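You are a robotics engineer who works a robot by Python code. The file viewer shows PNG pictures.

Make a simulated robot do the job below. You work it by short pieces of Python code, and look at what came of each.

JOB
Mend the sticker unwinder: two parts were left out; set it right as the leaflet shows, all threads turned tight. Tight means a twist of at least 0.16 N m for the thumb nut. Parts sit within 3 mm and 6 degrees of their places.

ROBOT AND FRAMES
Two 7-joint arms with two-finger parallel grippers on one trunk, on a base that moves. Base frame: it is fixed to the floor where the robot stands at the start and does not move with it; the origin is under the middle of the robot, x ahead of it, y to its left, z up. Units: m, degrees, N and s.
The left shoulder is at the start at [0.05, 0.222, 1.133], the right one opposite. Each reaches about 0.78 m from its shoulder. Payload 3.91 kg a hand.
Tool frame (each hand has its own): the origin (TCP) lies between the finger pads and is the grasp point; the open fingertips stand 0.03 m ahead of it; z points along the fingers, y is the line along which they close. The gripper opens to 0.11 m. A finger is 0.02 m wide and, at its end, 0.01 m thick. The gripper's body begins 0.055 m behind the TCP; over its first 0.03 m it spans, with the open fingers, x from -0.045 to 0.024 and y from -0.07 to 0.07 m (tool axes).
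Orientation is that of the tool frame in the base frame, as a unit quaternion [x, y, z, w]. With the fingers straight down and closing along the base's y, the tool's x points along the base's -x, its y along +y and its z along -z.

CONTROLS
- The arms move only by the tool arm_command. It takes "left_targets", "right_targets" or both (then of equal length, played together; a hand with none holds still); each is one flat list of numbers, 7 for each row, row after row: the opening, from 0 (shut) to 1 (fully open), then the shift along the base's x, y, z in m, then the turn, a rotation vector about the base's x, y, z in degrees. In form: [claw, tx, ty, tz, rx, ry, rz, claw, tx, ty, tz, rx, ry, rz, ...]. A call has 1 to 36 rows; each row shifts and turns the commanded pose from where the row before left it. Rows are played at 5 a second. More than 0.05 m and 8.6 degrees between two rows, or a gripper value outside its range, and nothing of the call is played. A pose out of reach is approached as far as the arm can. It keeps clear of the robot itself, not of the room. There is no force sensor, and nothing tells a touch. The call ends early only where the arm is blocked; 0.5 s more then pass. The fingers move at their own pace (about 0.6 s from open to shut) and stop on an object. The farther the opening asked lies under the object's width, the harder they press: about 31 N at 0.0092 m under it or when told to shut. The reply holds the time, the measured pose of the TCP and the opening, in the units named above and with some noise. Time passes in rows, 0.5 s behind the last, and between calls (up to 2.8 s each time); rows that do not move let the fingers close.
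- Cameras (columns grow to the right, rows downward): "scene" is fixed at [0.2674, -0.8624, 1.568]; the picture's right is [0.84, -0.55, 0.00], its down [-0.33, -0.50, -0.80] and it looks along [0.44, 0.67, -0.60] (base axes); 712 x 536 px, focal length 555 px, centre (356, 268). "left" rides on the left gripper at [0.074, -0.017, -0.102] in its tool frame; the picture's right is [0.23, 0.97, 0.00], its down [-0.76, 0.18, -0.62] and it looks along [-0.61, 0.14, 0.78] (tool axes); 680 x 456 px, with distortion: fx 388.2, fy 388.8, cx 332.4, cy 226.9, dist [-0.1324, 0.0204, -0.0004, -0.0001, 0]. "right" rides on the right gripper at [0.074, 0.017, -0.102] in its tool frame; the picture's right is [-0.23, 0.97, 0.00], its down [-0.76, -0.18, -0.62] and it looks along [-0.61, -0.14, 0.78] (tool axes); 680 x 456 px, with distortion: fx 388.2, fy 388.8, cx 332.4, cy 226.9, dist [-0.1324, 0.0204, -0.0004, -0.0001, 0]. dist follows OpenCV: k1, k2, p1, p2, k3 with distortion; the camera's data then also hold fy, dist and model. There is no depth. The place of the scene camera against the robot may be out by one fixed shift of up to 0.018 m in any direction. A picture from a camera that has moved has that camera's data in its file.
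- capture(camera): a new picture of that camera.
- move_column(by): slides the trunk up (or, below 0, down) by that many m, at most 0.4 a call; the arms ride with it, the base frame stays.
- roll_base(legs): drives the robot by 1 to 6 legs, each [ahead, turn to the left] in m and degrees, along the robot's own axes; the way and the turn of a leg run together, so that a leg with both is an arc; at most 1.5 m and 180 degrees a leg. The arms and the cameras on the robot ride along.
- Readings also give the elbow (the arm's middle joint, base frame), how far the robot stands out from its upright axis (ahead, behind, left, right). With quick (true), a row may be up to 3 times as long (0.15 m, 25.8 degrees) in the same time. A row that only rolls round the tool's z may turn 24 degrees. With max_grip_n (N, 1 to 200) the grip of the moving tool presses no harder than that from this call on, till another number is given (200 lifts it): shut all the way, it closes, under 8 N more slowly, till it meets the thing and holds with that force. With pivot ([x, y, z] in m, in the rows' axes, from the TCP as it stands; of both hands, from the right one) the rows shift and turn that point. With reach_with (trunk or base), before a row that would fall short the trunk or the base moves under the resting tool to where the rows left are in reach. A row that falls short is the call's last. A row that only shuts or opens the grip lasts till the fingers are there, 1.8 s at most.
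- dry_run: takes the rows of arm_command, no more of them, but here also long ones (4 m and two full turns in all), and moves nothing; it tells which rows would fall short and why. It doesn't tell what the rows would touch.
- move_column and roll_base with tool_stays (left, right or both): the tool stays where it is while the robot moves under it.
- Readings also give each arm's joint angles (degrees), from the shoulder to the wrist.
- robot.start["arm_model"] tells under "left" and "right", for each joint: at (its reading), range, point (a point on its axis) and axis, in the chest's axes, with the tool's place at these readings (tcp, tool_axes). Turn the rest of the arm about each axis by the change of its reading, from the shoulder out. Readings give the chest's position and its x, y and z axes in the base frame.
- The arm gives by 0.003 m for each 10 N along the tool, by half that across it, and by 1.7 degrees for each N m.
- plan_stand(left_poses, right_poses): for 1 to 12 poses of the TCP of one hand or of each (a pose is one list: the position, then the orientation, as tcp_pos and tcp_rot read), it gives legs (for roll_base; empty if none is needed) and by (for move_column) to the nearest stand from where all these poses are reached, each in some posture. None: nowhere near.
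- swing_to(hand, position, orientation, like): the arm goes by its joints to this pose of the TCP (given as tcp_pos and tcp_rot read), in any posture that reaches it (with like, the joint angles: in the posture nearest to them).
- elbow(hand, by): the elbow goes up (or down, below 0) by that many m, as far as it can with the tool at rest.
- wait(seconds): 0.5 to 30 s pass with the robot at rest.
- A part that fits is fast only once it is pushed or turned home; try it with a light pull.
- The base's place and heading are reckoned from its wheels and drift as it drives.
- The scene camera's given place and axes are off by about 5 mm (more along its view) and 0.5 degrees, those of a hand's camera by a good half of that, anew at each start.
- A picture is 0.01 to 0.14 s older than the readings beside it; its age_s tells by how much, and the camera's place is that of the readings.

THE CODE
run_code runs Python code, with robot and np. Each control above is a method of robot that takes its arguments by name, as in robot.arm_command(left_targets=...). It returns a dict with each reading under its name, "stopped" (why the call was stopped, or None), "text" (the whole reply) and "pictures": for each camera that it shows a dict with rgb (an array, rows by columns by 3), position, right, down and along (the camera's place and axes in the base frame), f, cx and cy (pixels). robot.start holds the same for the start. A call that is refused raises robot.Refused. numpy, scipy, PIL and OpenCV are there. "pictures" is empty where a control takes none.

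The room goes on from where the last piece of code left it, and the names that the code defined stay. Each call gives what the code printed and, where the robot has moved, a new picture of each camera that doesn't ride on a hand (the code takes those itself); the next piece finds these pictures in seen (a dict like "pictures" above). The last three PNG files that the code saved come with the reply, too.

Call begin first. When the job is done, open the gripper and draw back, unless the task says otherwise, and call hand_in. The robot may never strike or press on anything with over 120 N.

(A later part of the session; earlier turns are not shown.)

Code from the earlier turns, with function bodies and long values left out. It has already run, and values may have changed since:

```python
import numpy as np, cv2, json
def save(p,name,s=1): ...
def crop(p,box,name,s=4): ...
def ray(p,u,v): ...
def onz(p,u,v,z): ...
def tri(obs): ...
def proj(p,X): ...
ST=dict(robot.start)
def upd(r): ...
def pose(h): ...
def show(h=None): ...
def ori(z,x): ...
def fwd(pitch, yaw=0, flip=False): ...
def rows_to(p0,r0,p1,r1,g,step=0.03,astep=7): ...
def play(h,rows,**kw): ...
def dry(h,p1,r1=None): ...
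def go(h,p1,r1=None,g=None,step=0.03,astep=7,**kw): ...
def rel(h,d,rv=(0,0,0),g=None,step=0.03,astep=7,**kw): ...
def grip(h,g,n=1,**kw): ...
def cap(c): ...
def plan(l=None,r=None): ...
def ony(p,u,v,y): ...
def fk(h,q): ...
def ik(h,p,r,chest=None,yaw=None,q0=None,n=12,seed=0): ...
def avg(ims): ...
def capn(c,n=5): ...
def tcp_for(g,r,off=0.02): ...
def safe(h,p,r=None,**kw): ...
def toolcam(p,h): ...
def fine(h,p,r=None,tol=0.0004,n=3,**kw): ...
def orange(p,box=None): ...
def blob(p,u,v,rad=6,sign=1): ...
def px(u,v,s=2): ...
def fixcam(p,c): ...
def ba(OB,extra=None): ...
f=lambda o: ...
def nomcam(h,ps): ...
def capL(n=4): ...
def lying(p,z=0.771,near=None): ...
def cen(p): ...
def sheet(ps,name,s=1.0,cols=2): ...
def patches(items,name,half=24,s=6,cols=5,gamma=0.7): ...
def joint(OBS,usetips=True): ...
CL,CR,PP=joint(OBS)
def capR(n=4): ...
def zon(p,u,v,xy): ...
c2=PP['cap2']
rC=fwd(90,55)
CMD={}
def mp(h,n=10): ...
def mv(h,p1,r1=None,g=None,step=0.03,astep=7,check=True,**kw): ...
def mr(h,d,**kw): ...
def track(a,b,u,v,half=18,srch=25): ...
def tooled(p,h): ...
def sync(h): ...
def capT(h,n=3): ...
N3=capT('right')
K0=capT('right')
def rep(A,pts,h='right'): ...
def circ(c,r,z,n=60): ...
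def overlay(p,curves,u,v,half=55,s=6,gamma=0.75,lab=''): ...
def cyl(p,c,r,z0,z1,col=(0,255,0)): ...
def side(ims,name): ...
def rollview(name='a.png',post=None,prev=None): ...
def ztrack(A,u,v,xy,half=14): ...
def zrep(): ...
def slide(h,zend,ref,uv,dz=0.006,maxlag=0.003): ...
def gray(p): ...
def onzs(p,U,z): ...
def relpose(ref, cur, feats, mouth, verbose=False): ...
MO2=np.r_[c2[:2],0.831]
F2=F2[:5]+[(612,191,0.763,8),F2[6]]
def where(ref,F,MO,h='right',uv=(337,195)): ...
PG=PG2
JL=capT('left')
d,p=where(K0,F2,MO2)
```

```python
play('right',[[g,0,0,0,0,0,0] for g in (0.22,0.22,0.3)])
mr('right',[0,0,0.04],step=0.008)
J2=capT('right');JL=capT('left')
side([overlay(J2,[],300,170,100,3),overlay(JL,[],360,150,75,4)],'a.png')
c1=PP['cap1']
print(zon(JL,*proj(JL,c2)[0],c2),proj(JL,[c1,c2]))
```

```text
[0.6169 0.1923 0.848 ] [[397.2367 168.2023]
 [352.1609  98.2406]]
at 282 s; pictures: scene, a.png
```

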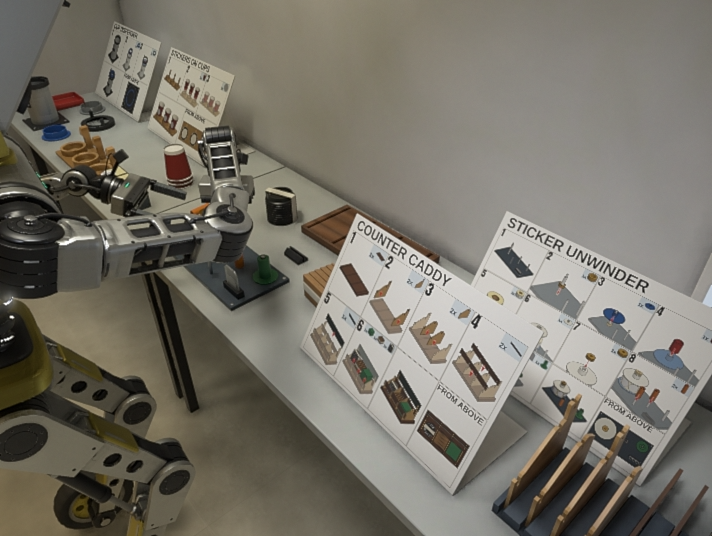

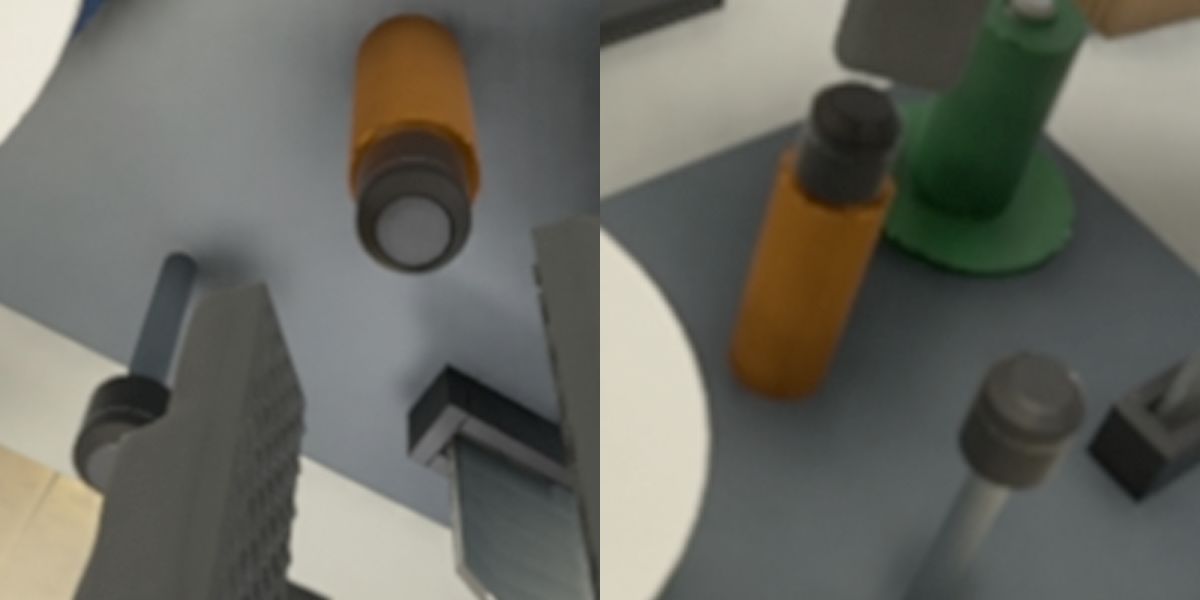

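```python
mr('right',[0,0,0.05]);mv('right',[0.55,0.08,0.99],fwd(55,55))
mv('left',[0.56,0.37,1.0],fwd(45,-20));show('left')
mv('left',[0.61,0.49,0.93],fwd(80,12),g=0.4);show('left')
Q=capT('left');save(Q,'a.png',1.5);C3,A3_,w_,h_=lying(Q,near=[0.622,0.5,0.771]);print(C3,A3_,w_,h_)
for pit in (112,105,90,60,22):
    r=fwd(pit,A3_);print(pit,ik('left',tcp_for(C3+[0,0,0.03*(pit<100)],r,0.022),r,q0=ST['left_joint angles'],n=3)[:2])
```

```text
left p [0.5606 0.3679 1.0017] z [ 0.667 -0.241 -0.705] y [-0.341 -0.94  -0.001] w 0.11 q [17.3, 55.0, -4.0, 136.2, -121.2, 82.2, 19.8] elb [0.2495, 0.569, 0.9789]
left p [0.6113 0.489  0.9306] z [ 0.167  0.035 -0.985] y [ 0.206 -0.979 -0.   ] w 0.0445 q [44.3, 52.7, -29.1, 97.5, -120.3, 104.5, 31.1] elb [0.3226, 0.5629, 1.0121]
[0.6305 0.498  0.771 ] 14.44804573059082 57.94760513305664 21.7310733795166
112 [(0.7885964243561231, array([  76.,   32., -103.,   33.,  -76.,   91.,   10.]), array([0.439, 0.479, 1.067])), (0.8406453418718779, array([ 69.,  32., -79.,  33., -96.,  97.,  10.]), array([0.432, 0.479, 1.045]))]
105 [(0.7221236327318976, array([  77.,   41., -101.,   50.,  -80.,   83.,   18.]), array([0.414, 0.516, 1.078])), (0.8201130705534417, array([  63.,   40.,  -67.,   50., -104.,   94.,   18.]), array([0.401, 0.511, 1.032]))]
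90 [(0.6575133451077382, array([ 75.,  55., -90.,  76., -96.,  76.,  32.]), array([0.359, 0.565, 1.086])), (0.7965848903746932, array([  50.,   49.,  -49.,   76., -116.,   92.,   28.]), array([0.346, 0.547, 1.014]))]
60 [(0.8035853797502168, array([  62.,   69.,  -85.,  103., -132.,   53.,   59.]), array([0.286, 0.598, 1.079])), (0.8118670841857941, array([  49.,   68.,  -69.,  103., -133.,   57.,   55.]), array([0.278, 0.596, 1.058]))]
22 [(0.49597836278350693, array([ 29.,  69., -71., 108., -29., -49., -70.]), array([0.242, 0.595, 1.031])), (0.9647628197724075, array([  -5.,   -3.,   24.,  108., -158.,   37.,  -24.]), array([0.19 , 0.311, 0.838]))]
at 288 s; pictures: scene, a.png
```

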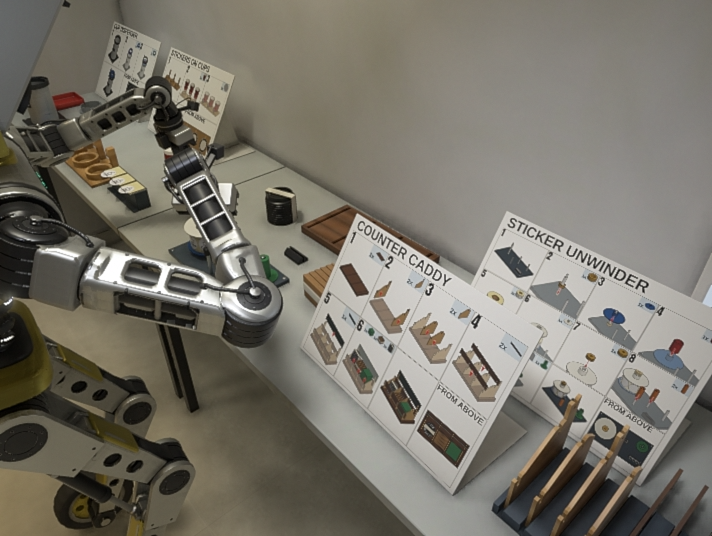

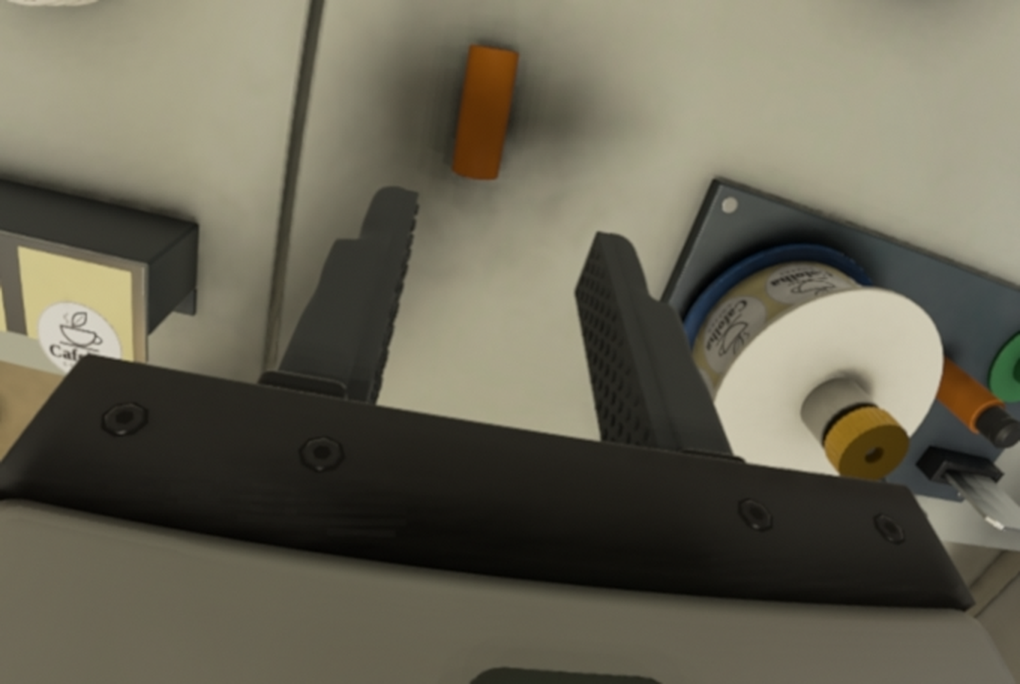

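```python
hd=np.array([np.cos(np.radians(A3_)),np.sin(np.radians(A3_)),0])
rT=fwd(108,A3_);tg=tcp_for(C3+0.014*hd,rT,0.0225);print(tg)
mv('left',[0.62,0.495,0.88],fwd(85,A3_))
r=upd(robot.elbow(hand='left',by=0.05));show('left')
mv('left',tg+[0,0,0.04],rT,g=0.36);show('left')
Q2=capT('left');save(Q2,'a.png',1.5);print(lying(Q2,near=C3))
print(CMD['left'][0]-pose('left')[0])
```

```text
[0.6508 0.5032 0.7924]
left p [0.6221 0.4913 0.8812] z [ 0.086  0.021 -0.996] y [ 0.252 -0.968  0.001] w 0.0445 q [56.0, 56.9, -54.2, 88.6, -110.9, 91.4, 34.9] elb [0.3295, 0.5716, 1.0472]
left p [0.651  0.5023 0.8353] z [-0.305 -0.078 -0.949] y [ 0.249 -0.968 -0.   ] w 0.0394 q [67.0, 34.2, -61.1, 41.0, -109.7, 103.2, 13.2] elb [0.4276, 0.487, 1.0458]
(array([0.6271, 0.4969, 0.771 ]), 15.171490669250488, 74.66368103027344, 21.47026824951172)
[-0.0004  0.0009 -0.0026]
at 293 s; pictures: scene, a.png
```

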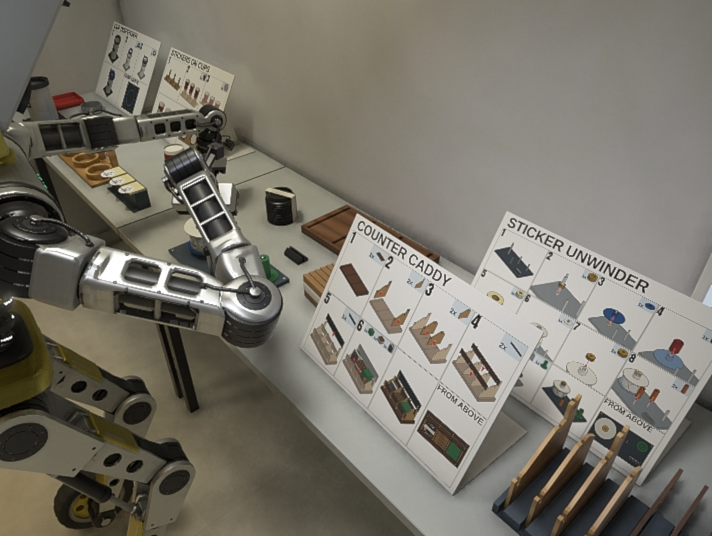

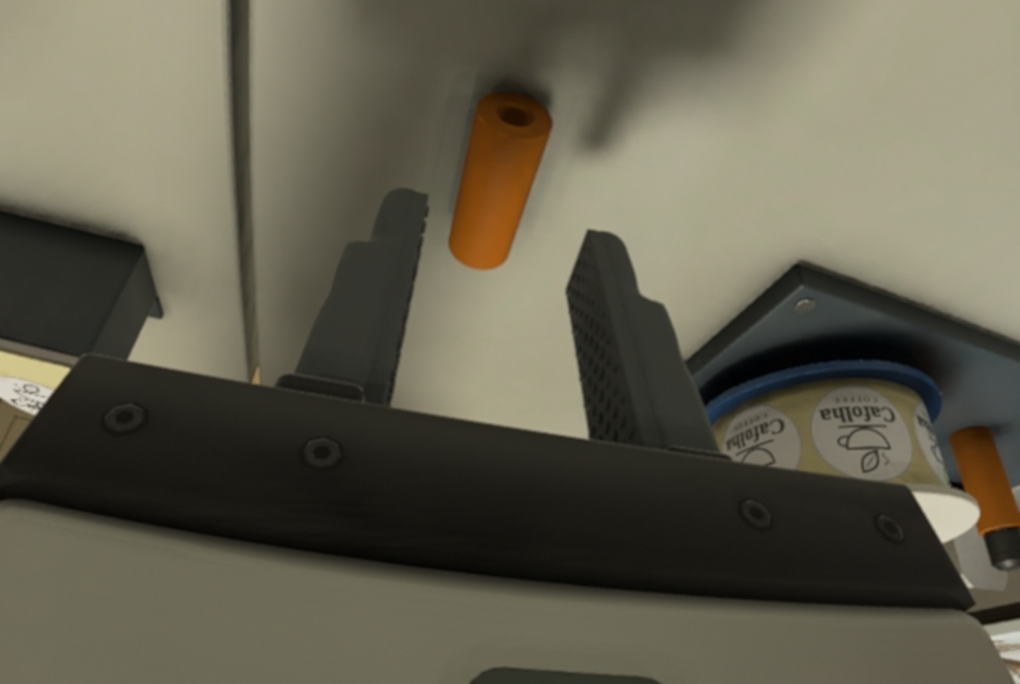

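```python
E=onz(Q2,*px(514,116,1.5),0.771);print('far end',E,'expected',C3+0.028*hd)
tg=tcp_for(E-0.014*hd,rT,0.0225)
mv('left',tg+[0,0,0.008],rT,step=0.01,g=0.32);e1=pose('left')[0]-CMD['left'][0]
mv('left',tg+[0,0,0.003],rT,step=0.005);e2=pose('left')[0]-CMD['left'][0];print(e1*1e3,e2*1e3)
mv('left',tg-(e1+e2)/2,rT,step=0.003);show('left');print(tg)
Q3=capT('left',2)
grip('left',0.0,1);show('left');RT0=CMD['left'][1];ZT0=pose('left')[0][2]
c0=cen(capL(1))
mr('left',[0,0,0.005],step=0.002);Q4=capT('left',2);c1_=cen(Q4);print(c0,c1_,ST['left_width'])
sheet([Q3,Q4],'a.png',1.2)
```

```text
far end [0.656  0.5047 0.771 ] expected [0.6576 0.505  0.771 ]
[ 1.7432 -1.7899  1.3012] [ 1.4432 -2.5899  1.2012]
left p [0.6488 0.502  0.7918] z [-0.299 -0.076 -0.951] y [ 0.251 -0.968 -0.002] w 0.0352 q [64.3, 31.5, -62.1, 34.8, -110.4, 97.5, 10.1] elb [0.4268, 0.4774, 1.0304]
[0.6492 0.503  0.7924]
left p [0.649  0.5019 0.7918] z [-0.299 -0.076 -0.951] y [ 0.249 -0.969 -0.001] w 0.0207 q [64.3, 31.5, -62.1, 34.9, -110.5, 97.5, 10.1] elb [0.4268, 0.4774, 1.0304]
(array([332.9018, 181.2253]), array([ 302,  125,   71,  125, 5793], dtype=int32)) (array([332.8985, 181.1819]), array([ 302,  125,   71,  125, 5793], dtype=int32)) 0.0207
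at 298 s; pictures: scene, a.png
```

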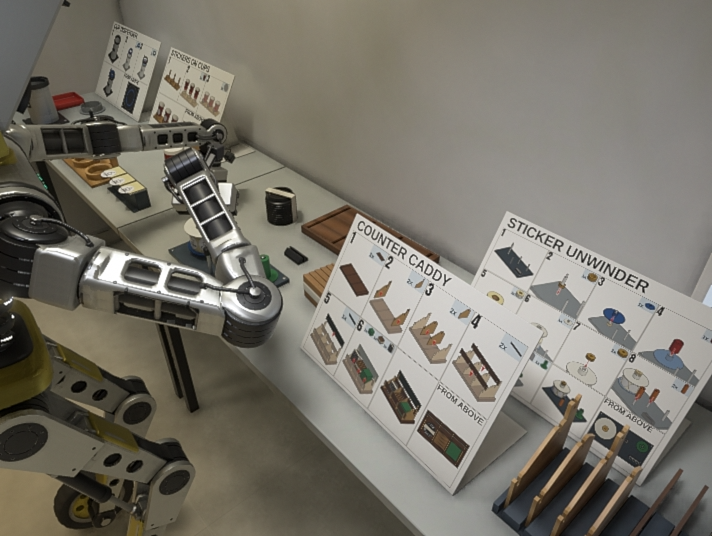

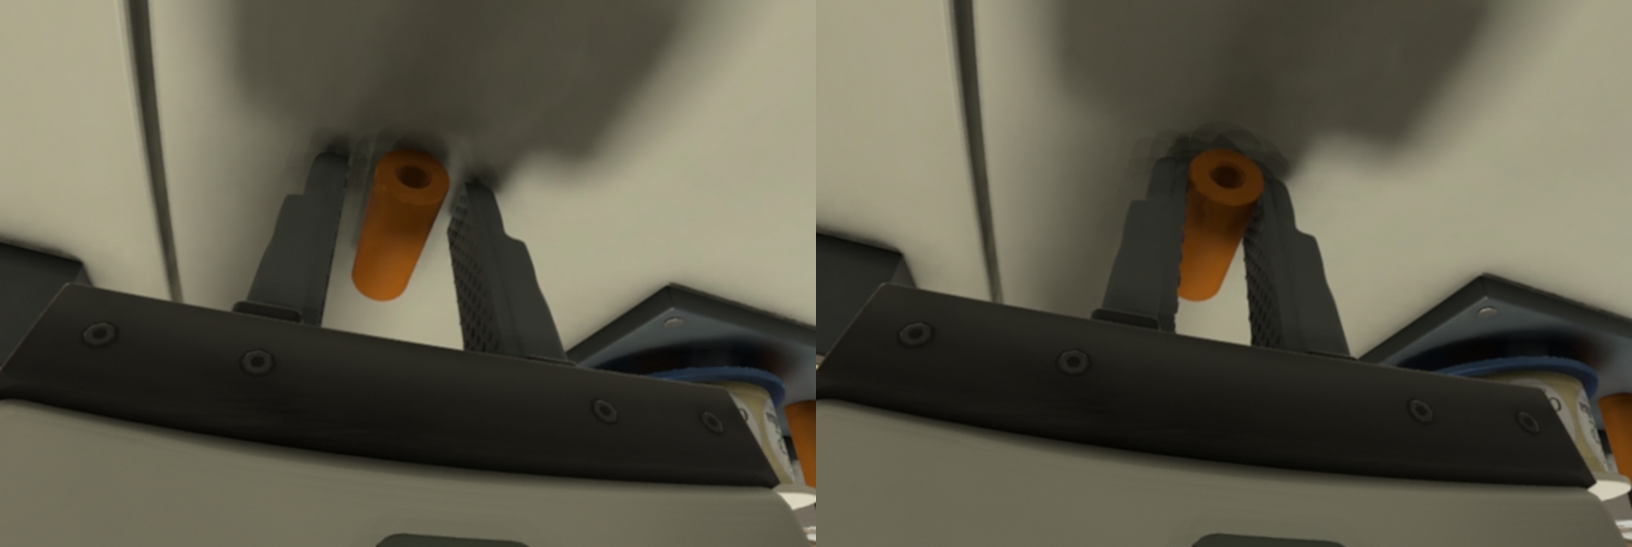

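```python
Ef=onz(Q3,413/1.2,176/1.2,0.771);Ef[:2]=Ef[:2]
pT=np.array([0.6489,0.5019,0.7918]);rTm=fwd(108,A3_)
topT=rTm.inv().apply(Ef-pT);topT[1]=0;botT=topT+rTm.inv().apply(-0.056*hd);print(topT,botT)
mr('left',[-0.01,-0.005,0.06],step=0.015)
mv('left',[0.62,0.49,0.91],fwd(85,10),astep=5);show('left')
mv('left',[0.62,0.48,0.92],fwd(50,3),astep=5);show('left')
rU=fwd(18,-5)
mv('left',[0.62,0.475,0.90],rU,astep=5);show('left')
Q5=capT('left',2);print(cen(Q5));save(Q5,'a.png',1.5)
```

```text
[0.0131 0.     0.0176] [-0.0402  0.      0.0349]
left p [0.622  0.4886 0.9118] z [ 0.087  0.017 -0.996] y [ 0.17  -0.985 -0.002] w 0.0207 q [59.8, 57.5, -54.1, 90.0, -108.7, 95.1, 31.2] elb [0.3338, 0.5746, 1.0567]
left p [0.6216 0.4769 0.9216] z [ 0.64   0.033 -0.767] y [ 0.049 -0.999 -0.001] w 0.0207 q [43.0, 75.1, -50.8, 115.6, -128.7, 57.0, 43.1] elb [0.2461, 0.6073, 1.0794]
left p [0.6219 0.4726 0.8994] z [ 0.947 -0.082 -0.312] y [-0.088 -0.996 -0.007] w 0.0201 q [-11.6, 58.2, -4.8, 115.6, -165.1, 22.1, 41.5] elb [0.1654, 0.5729, 0.979]
(array([333.3446, 181.1571]), array([ 303,  125,   69,  125, 5673], dtype=int32))
at 305 s; pictures: scene, a.png
```

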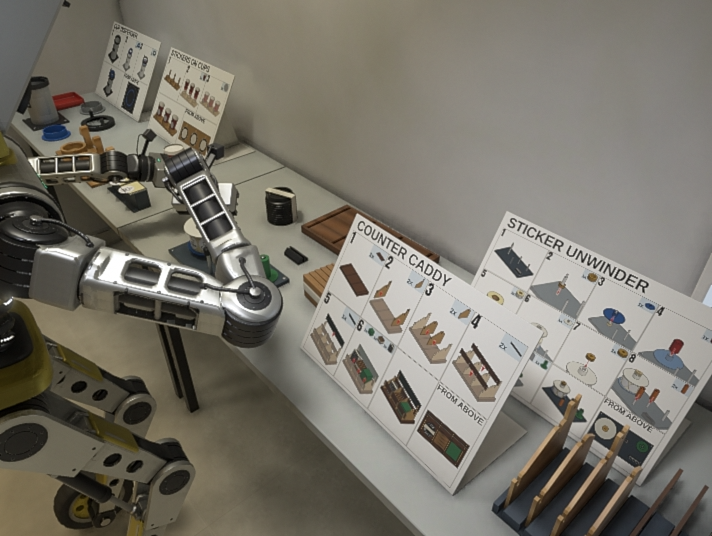

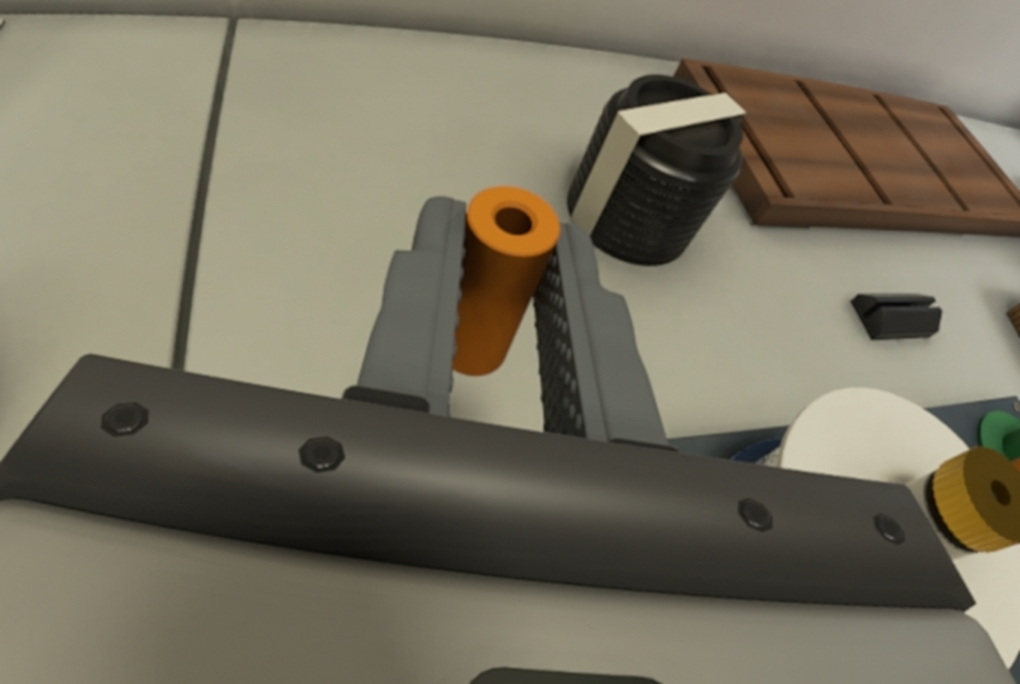

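```python
mv('right',[0.63,0.17,0.99],fwd(22,80));show('right')
mv('left',[0.62,0.475,0.85],rU,step=0.015);show('left')
mv('left',[0.62,0.475,0.82],rU,step=0.008);show('left')
W1=capT('right',2);Q6=capT('left',2);sheet([W1,Q6],'a.png',1.2);print(cen(Q6))
```

```text
right p [0.6291 0.1689 0.9927] z [ 0.167  0.913 -0.372] y [ 0.984 -0.179  0.003] w 0.0332 q [53.3, 31.1, -57.0, 103.9, -96.0, 42.1, -23.2] elb [0.4556, -0.2419, 0.9859]
left p [0.6208 0.473  0.8513] z [ 0.947 -0.085 -0.31 ] y [-0.091 -0.996 -0.004] w 0.0201 q [-11.5, 50.2, -6.7, 108.8, -165.0, 16.7, 33.0] elb [0.1591, 0.545, 0.9445]
left p [0.6216 0.4739 0.8227] z [ 0.947 -0.085 -0.31 ] y [-0.091 -0.996 -0.004] w 0.0201 q [-11.3, 44.3, -6.2, 103.8, -157.5, 13.5, 19.6] elb [0.1596, 0.5258, 0.9252]
(array([333.2507, 181.428 ]), array([ 303,  125,   69,  125, 5680], dtype=int32))
at 310 s; pictures: scene, a.png
```

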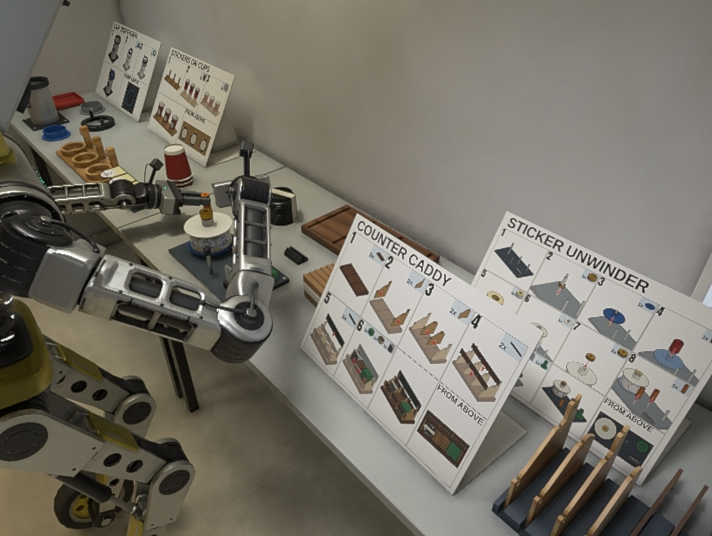

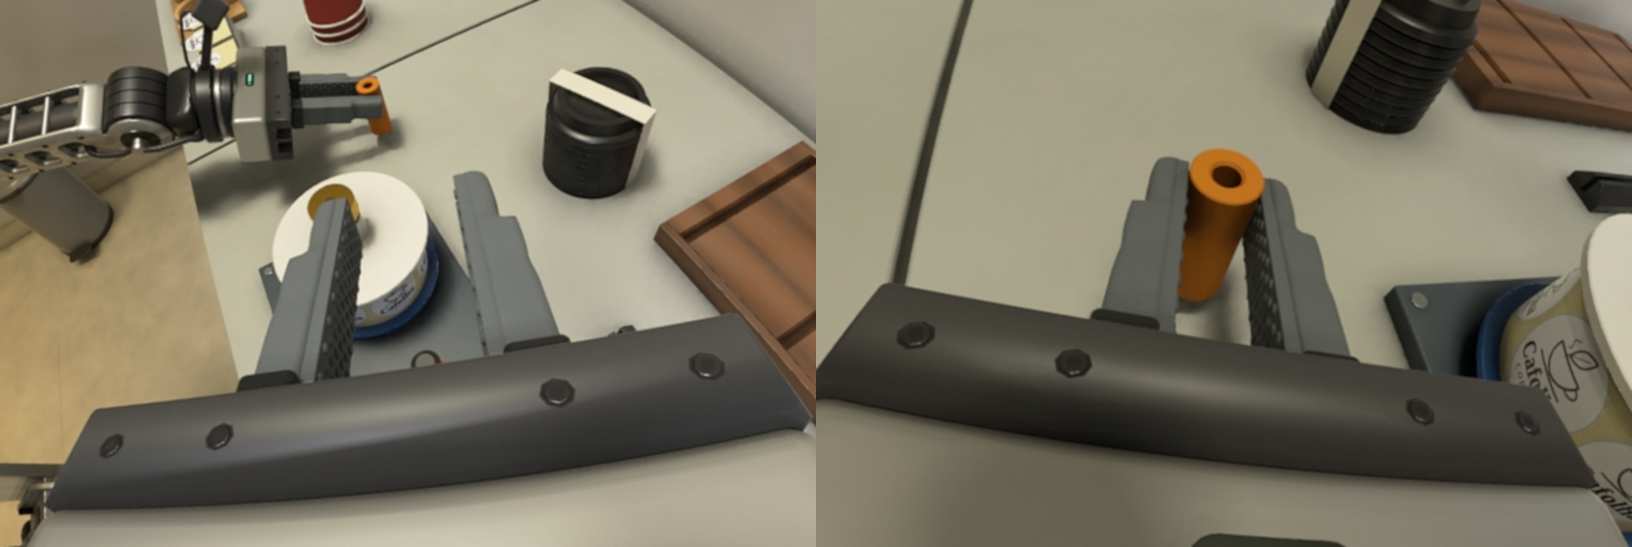

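```python
z0=CMD['left'][0][2];uu,vv=306,71
mr('left',[0,0,-0.008],step=0.003)
for i in range(5):
    t,m=track(W1,cap('right'),uu,vv,12,15);dz=zon(W1,uu+t[0],vv+t[1],[0.64,0.472])[2]-zon(W1,uu,vv,[0.64,0.472])[2]
    s,m2=track(Q6,cap('left'),341,147,16,10)
    print('cmd',round((CMD['left'][0][2]-z0)*1e3,1),'seen',round(dz*1e3,1),m,'meas z',pose('left')[0][2],'slip',s.round(2))
    if i==4 or np.linalg.norm(s)>0.8 or (dz-(CMD['left'][0][2]-z0))>0.0022: break
    mr('left',[0,0,-0.0016],step=0.002)
W2=capT('right',2);Q7=capT('left',2);side([overlay(W2,[],306,90,50,6),overlay(Q7,[],335,200,100,3)],'a.png')
```

```text
cmd -8.0 seen -7.7 0.88 meas z 0.8151 slip [ 0.02 -0.02]
cmd -9.6 seen -10.8 0.92 meas z 0.8128 slip [ 0.02 -0.01]
cmd -11.2 seen -12.1 0.92 meas z 0.8106 slip [ 0.02 -0.02]
cmd -12.8 seen -13.2 0.93 meas z 0.8095 slip [ 0.02 -0.02]
cmd -14.4 seen -14.4 0.94 meas z 0.8078 slip [ 0.02 -0.02]
at 314 s; pictures: scene, a.png
```

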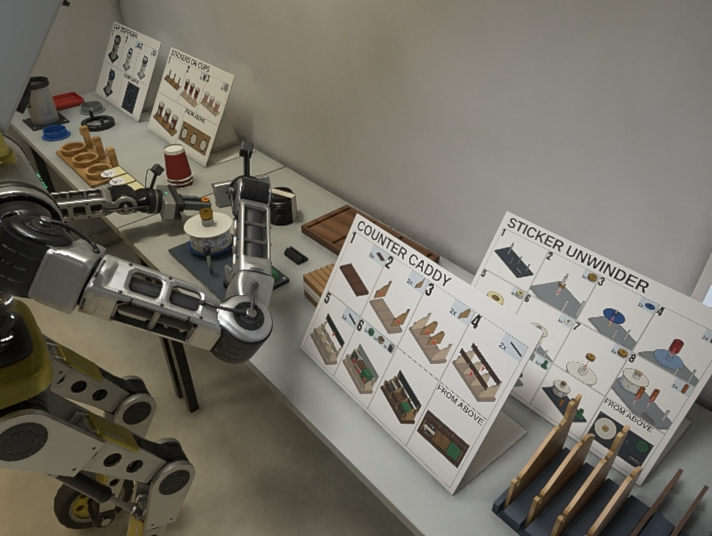

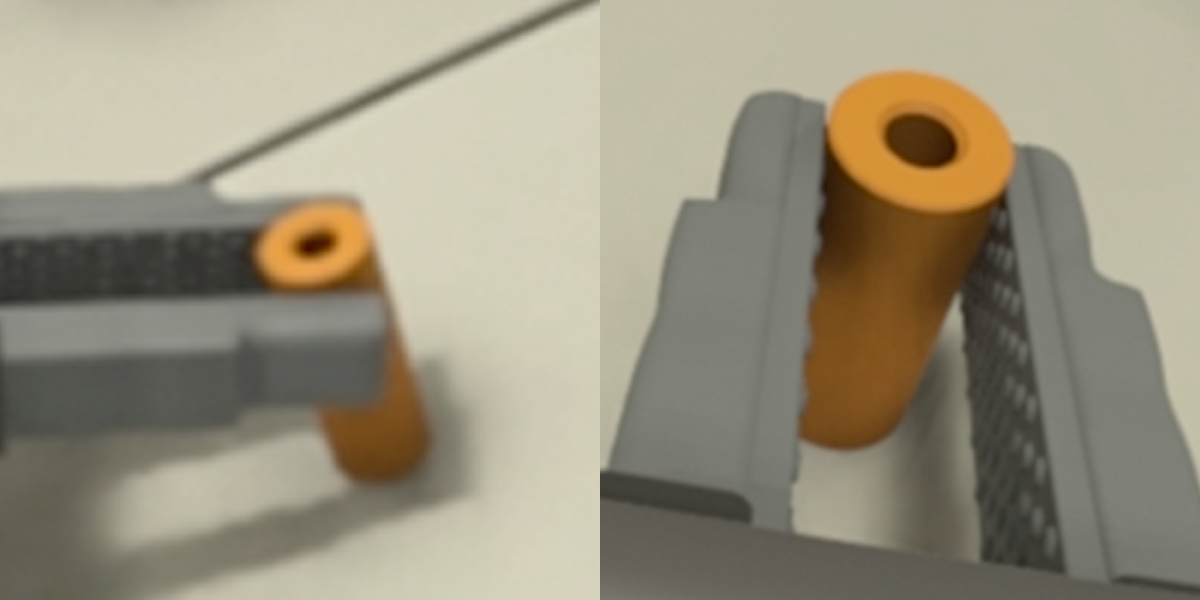

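```python
prev=-14.4
for i in range(4):
    mr('left',[0,0,-0.0012],step=0.002)
    t,m=track(W1,cap('right'),uu,vv,12,20);dz=zon(W1,uu+t[0],vv+t[1],[0.64,0.472])[2]-zon(W1,uu,vv,[0.64,0.472])[2]
    s,m2=track(Q6,cap('left'),341,147,16,10)
    print('cmd',round((CMD['left'][0][2]-z0)*1e3,1),'seen',round(dz*1e3,1),m,'meas z',pose('left')[0][2],'slip',s.round(2))
    if np.linalg.norm(s)>0.5 or (dz-(CMD['left'][0][2]-z0))>0.0012: break
```

```text
cmd -15.6 seen -13.9 0.93 meas z 0.8078 slip [ 0.06 -0.02]
at 315 s; pictures: scene
```

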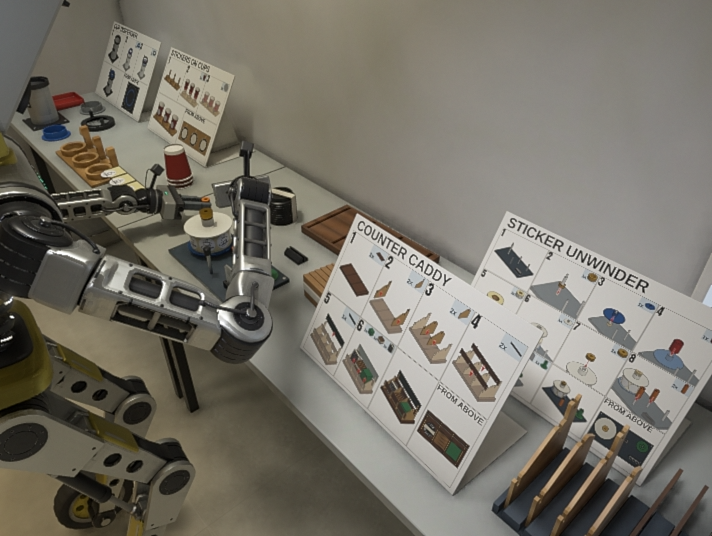

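```python
mr('left',[0,0,0.0008])
play('left',[[g,0,0,0,0,0,0] for g in (0.225,0.225,0.225)]);Q8=capT('left',1)
play('left',[[g,0,0,0,0,0,0] for g in (0.3,0.4,0.45)]);Q9=capT('left',2)
print(track(Q6,Q8,341,147,16,20),track(Q6,Q9,341,147,16,20))
mr('left',[-0.012,0.001,0.04],step=0.012);mr('left',[0,0,0.05])
Q10=capT('left',2);W3=capT('right',2);sheet([Q8,Q9,Q10,W3],'a.png',1.0)
```

```text
(array([ 1.2068, -4.2778], dtype=float32), 1.0) (array([ 1.2585, -4.2801], dtype=float32), 1.0)
at 321 s; pictures: scene, a.png
```

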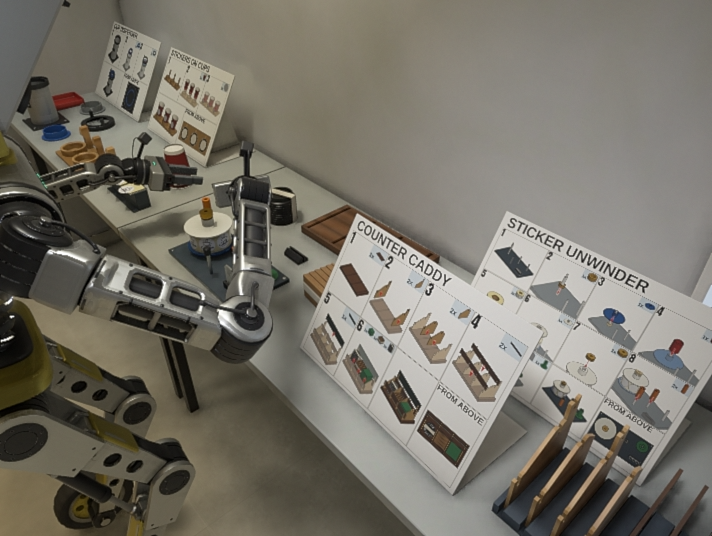

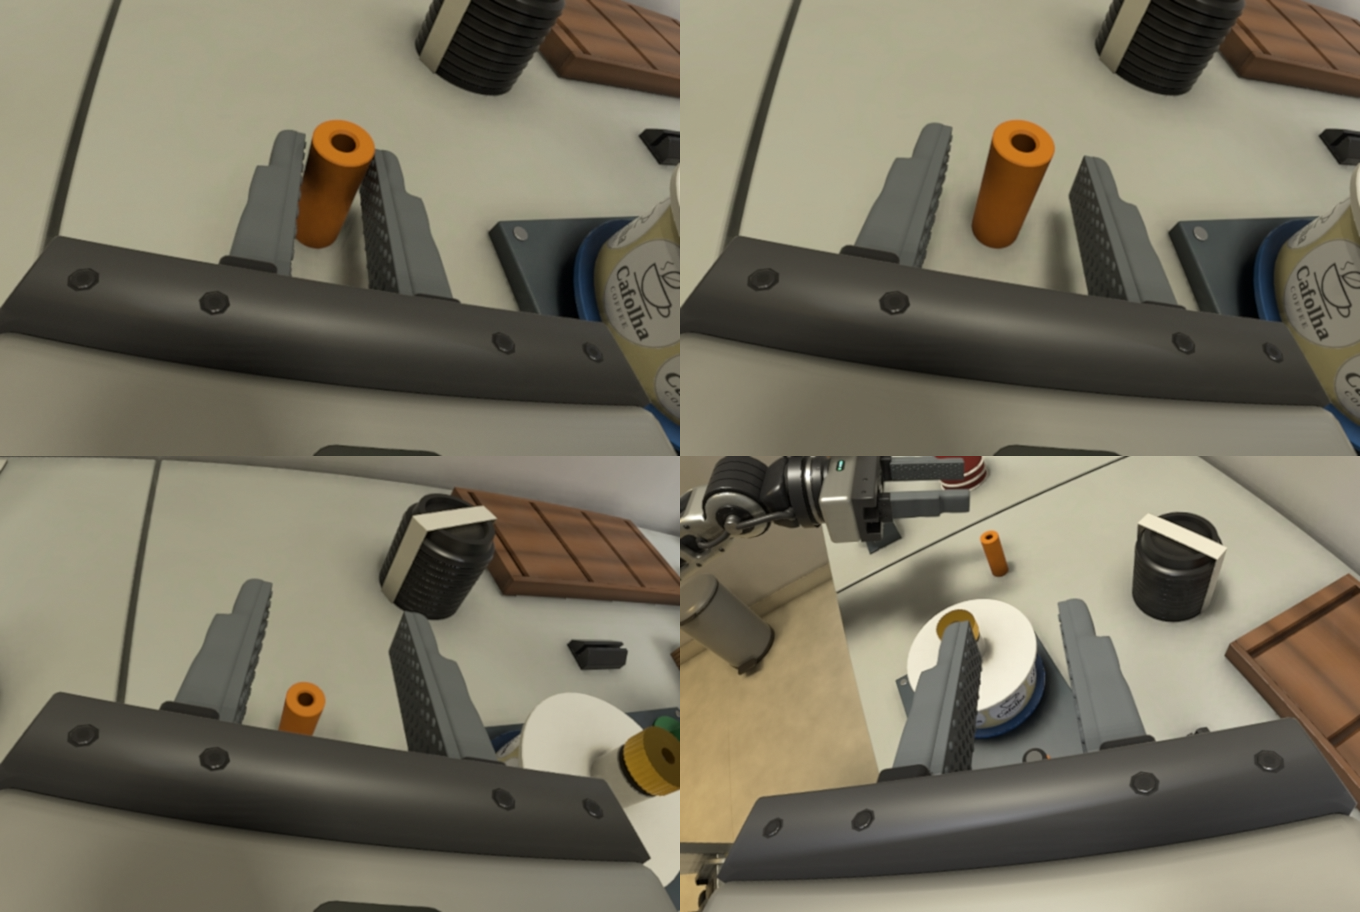

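```python
X,e=tri([(Q9,343,142.5),(Q10,305,242.5),(W3,309,81)]);print(X,e)
rV=fwd(80,-5)
mv('left',[0.62,0.475,0.93],fwd(50,-5),astep=6);show('left')
mv('left',tcp_for(np.r_[X[:2],0.801],rV,0.012)+[0,0,0.075],rV,astep=6);show('left')
upd(robot.elbow(hand='left',by=0.06));show('left')
mv('left',tcp_for(np.r_[X[:2],0.801],rV,0.012)+[0,0,0.04],rV,g=0.42,step=0.015);show('left')
Q11=capT('left',2);u,v=proj(Q11,X)[0];print(u,v,pose('left')[0]-CMD['left'][0])
overlay(Q11,[(circ(X,0.011,0.816),(0,255,0)),(circ(X,0.0045,0.816),(0,255,0))],335,150,80,5).save('a.png')
```

```text
[0.6401 0.4718 0.8155] [0.0011, 0.0013, 0.0003]
left p [0.6207 0.4727 0.9311] z [ 0.641 -0.051 -0.766] y [-0.087 -0.996 -0.006] w 0.0493 q [15.0, 55.0, -6.9, 114.9, -129.2, 73.9, 15.8] elb [0.2389, 0.5643, 0.9742]
left p [0.6393 0.4695 0.8866] z [ 0.171 -0.018 -0.985] y [-0.09  -0.996  0.002] w 0.0493 q [41.7, 44.6, -27.5, 90.1, -126.2, 100.5, 10.6] elb [0.3362, 0.5341, 0.9867]
left p [0.6393 0.4693 0.887 ] z [ 0.173 -0.014 -0.985] y [-0.088 -0.996 -0.002] w 0.0493 q [54.1, 54.6, -50.6, 90.2, -113.1, 88.8, 17.4] elb [0.334, 0.5631, 1.0375]
left p [0.638  0.4702 0.8534] z [ 0.173 -0.014 -0.985] y [-0.088 -0.996 -0.002] w 0.0466 q [50.7, 53.9, -51.8, 88.5, -114.9, 84.2, 16.7] elb [0.3294, 0.5614, 1.027]
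323.1308388067202 160.39594056428757 [ 0.     -0.0017  0.0007]
at 327 s; pictures: scene, a.png
```

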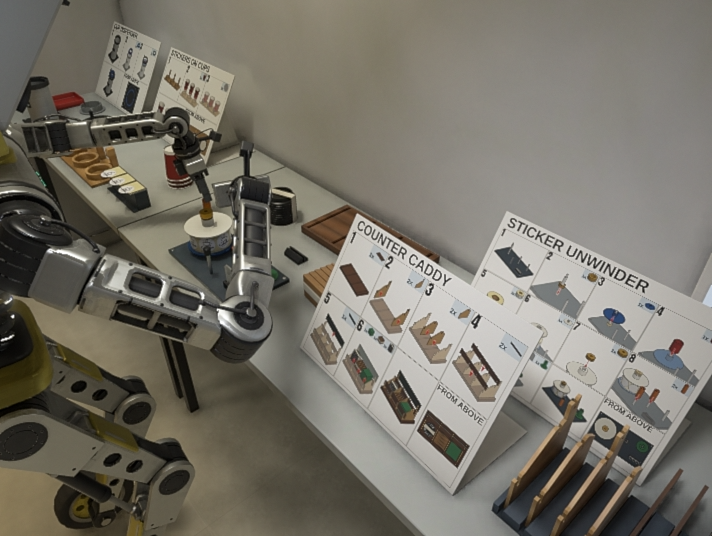

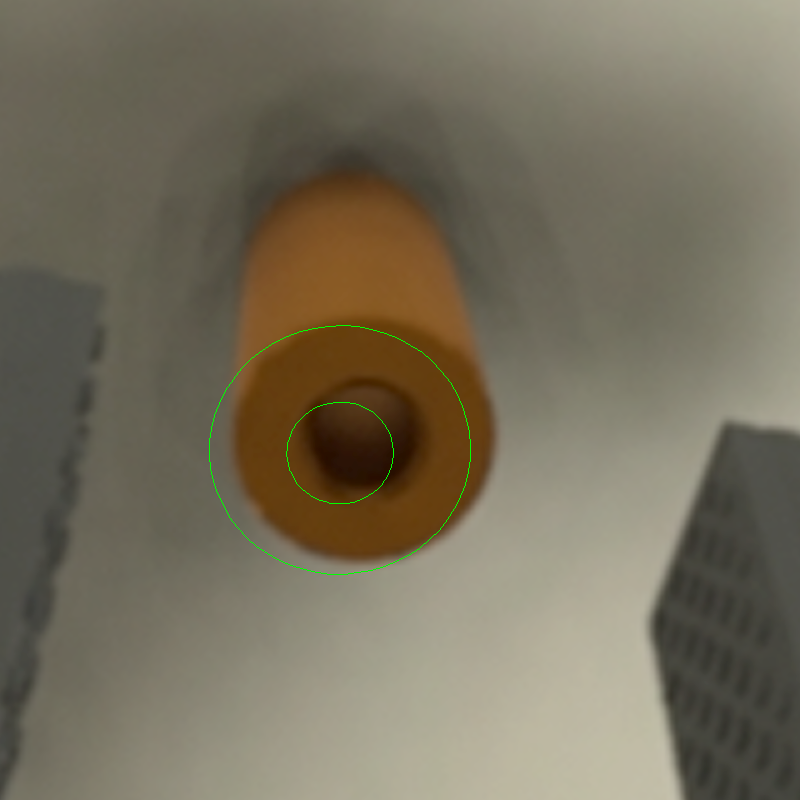

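```python
X=onz(Q11,327.8,157.4,0.816);off=pose('left')[0]-CMD['left'][0];print(X,off)
tg=tcp_for(np.r_[X[:2],0.801],rV,0.012)-off*[1,1,0.5]
mv('left',tg+[0,0,0.015],step=0.01);mv('left',tg,step=0.006);show('left')
Q12=capT('left',2)
grip('left',0.27,2);grip('left',0.0,1);show('left');RG2=CMD['left'][1];ZG2=CMD['left'][0][2]
Q13=capT('left',2)
mr('left',[0,0,0.005],step=0.002);t,m=track(Q13,cap('left'),337,199);print(t,m,ST['left_width'])
if np.linalg.norm(t)<1.5 and ST['left_width']>0.019:
    mr('left',[0,0,0.03],step=0.01);mr('left',[0,0,0.12],step=0.025)
Q14=capT('left',2);print(track(Q13,Q14,337,199))
side([overlay(p,[],337,180,70,3) for p in (Q12,Q13,Q14)],'a.png')
```

```text
[0.6418 0.4701 0.816 ] [ 0.     -0.0017  0.0007]
left p [0.6408 0.4696 0.8143] z [ 0.173 -0.014 -0.985] y [-0.088 -0.996 -0.002] w 0.0466 q [47.7, 52.0, -53.3, 84.6, -117.1, 79.2, 15.5] elb [0.3345, 0.5528, 1.0145]
left p [0.6407 0.4697 0.8145] z [ 0.173 -0.014 -0.985] y [-0.088 -0.996 -0.002] w 0.0207 q [47.7, 52.0, -53.3, 84.7, -117.1, 79.2, 15.5] elb [0.3345, 0.5528, 1.0145]
[-0.0069 -0.1265] 0.98 0.0207
(array([ 0.0019, -0.3188], dtype=float32), 0.95)
at 336 s; pictures: scene, a.png
```

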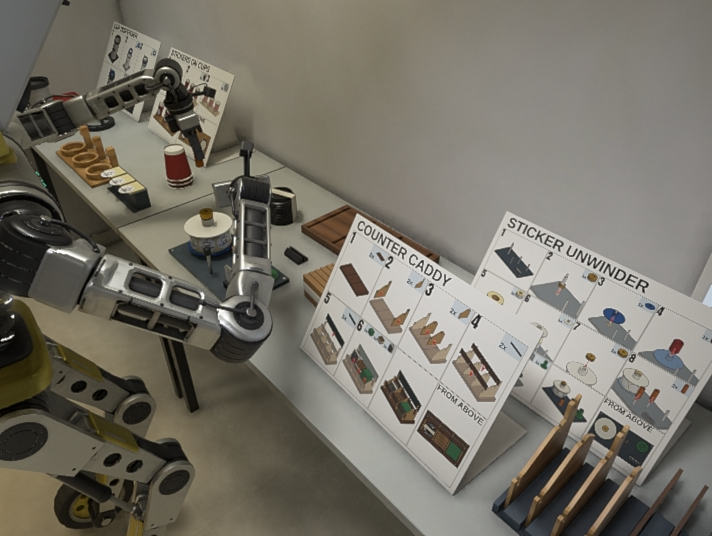

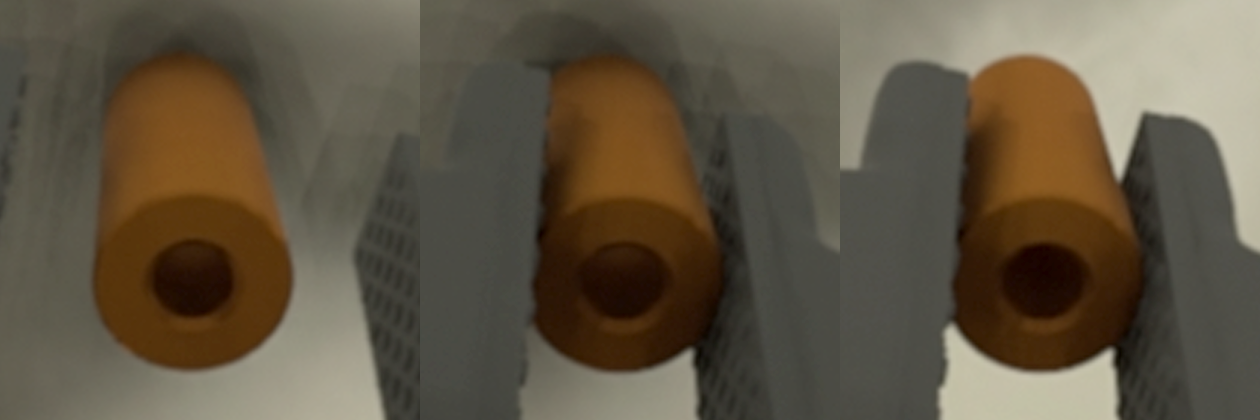

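```python
mv('right',[0.57,0.17,0.97],fwd(55,62))
mv('right',[c1[0],c1[1],0.92],rC,g=0.3);show('right')
mv('right',[c1[0],c1[1],0.885],rC,step=0.012)
N6=capT('right');print(proj(N6,c1),pose('right')[0]-CMD['right'][0])
mv('right',[c1[0],c1[1],0.8615],rC,step=0.006);show('right')
N7=capT('right');side([overlay(N7,[],337.4,194.6,60,5),overlay(N3,[],337.4,194.6,60,5)],'a.png');print(track(N3,N7,337,192,16,15))
save(N7,'b.png',2)
```

```text
right p [0.5473 0.1996 0.9223] z [ 0.004  0.002 -1.   ] y [ 0.818 -0.575  0.002] w 0.0332 q [75.8, 0.7, -78.5, 87.0, -105.1, 100.2, 33.1] elb [0.5191, -0.0829, 1.0662]
[[336.3102 160.7797]] [-0.0011 -0.0007  0.0009]
right p [0.548  0.2002 0.8643] z [ 0.004  0.002 -1.   ] y [ 0.818 -0.575  0.002] w 0.0332 q [70.8, 0.9, -83.4, 84.6, -110.0, 94.0, 31.3] elb [0.5108, -0.0853, 1.0401]
(array([-0.3405, -2.7315], dtype=float32), 0.89)
at 342 s; pictures: scene, a.png, b.png
```

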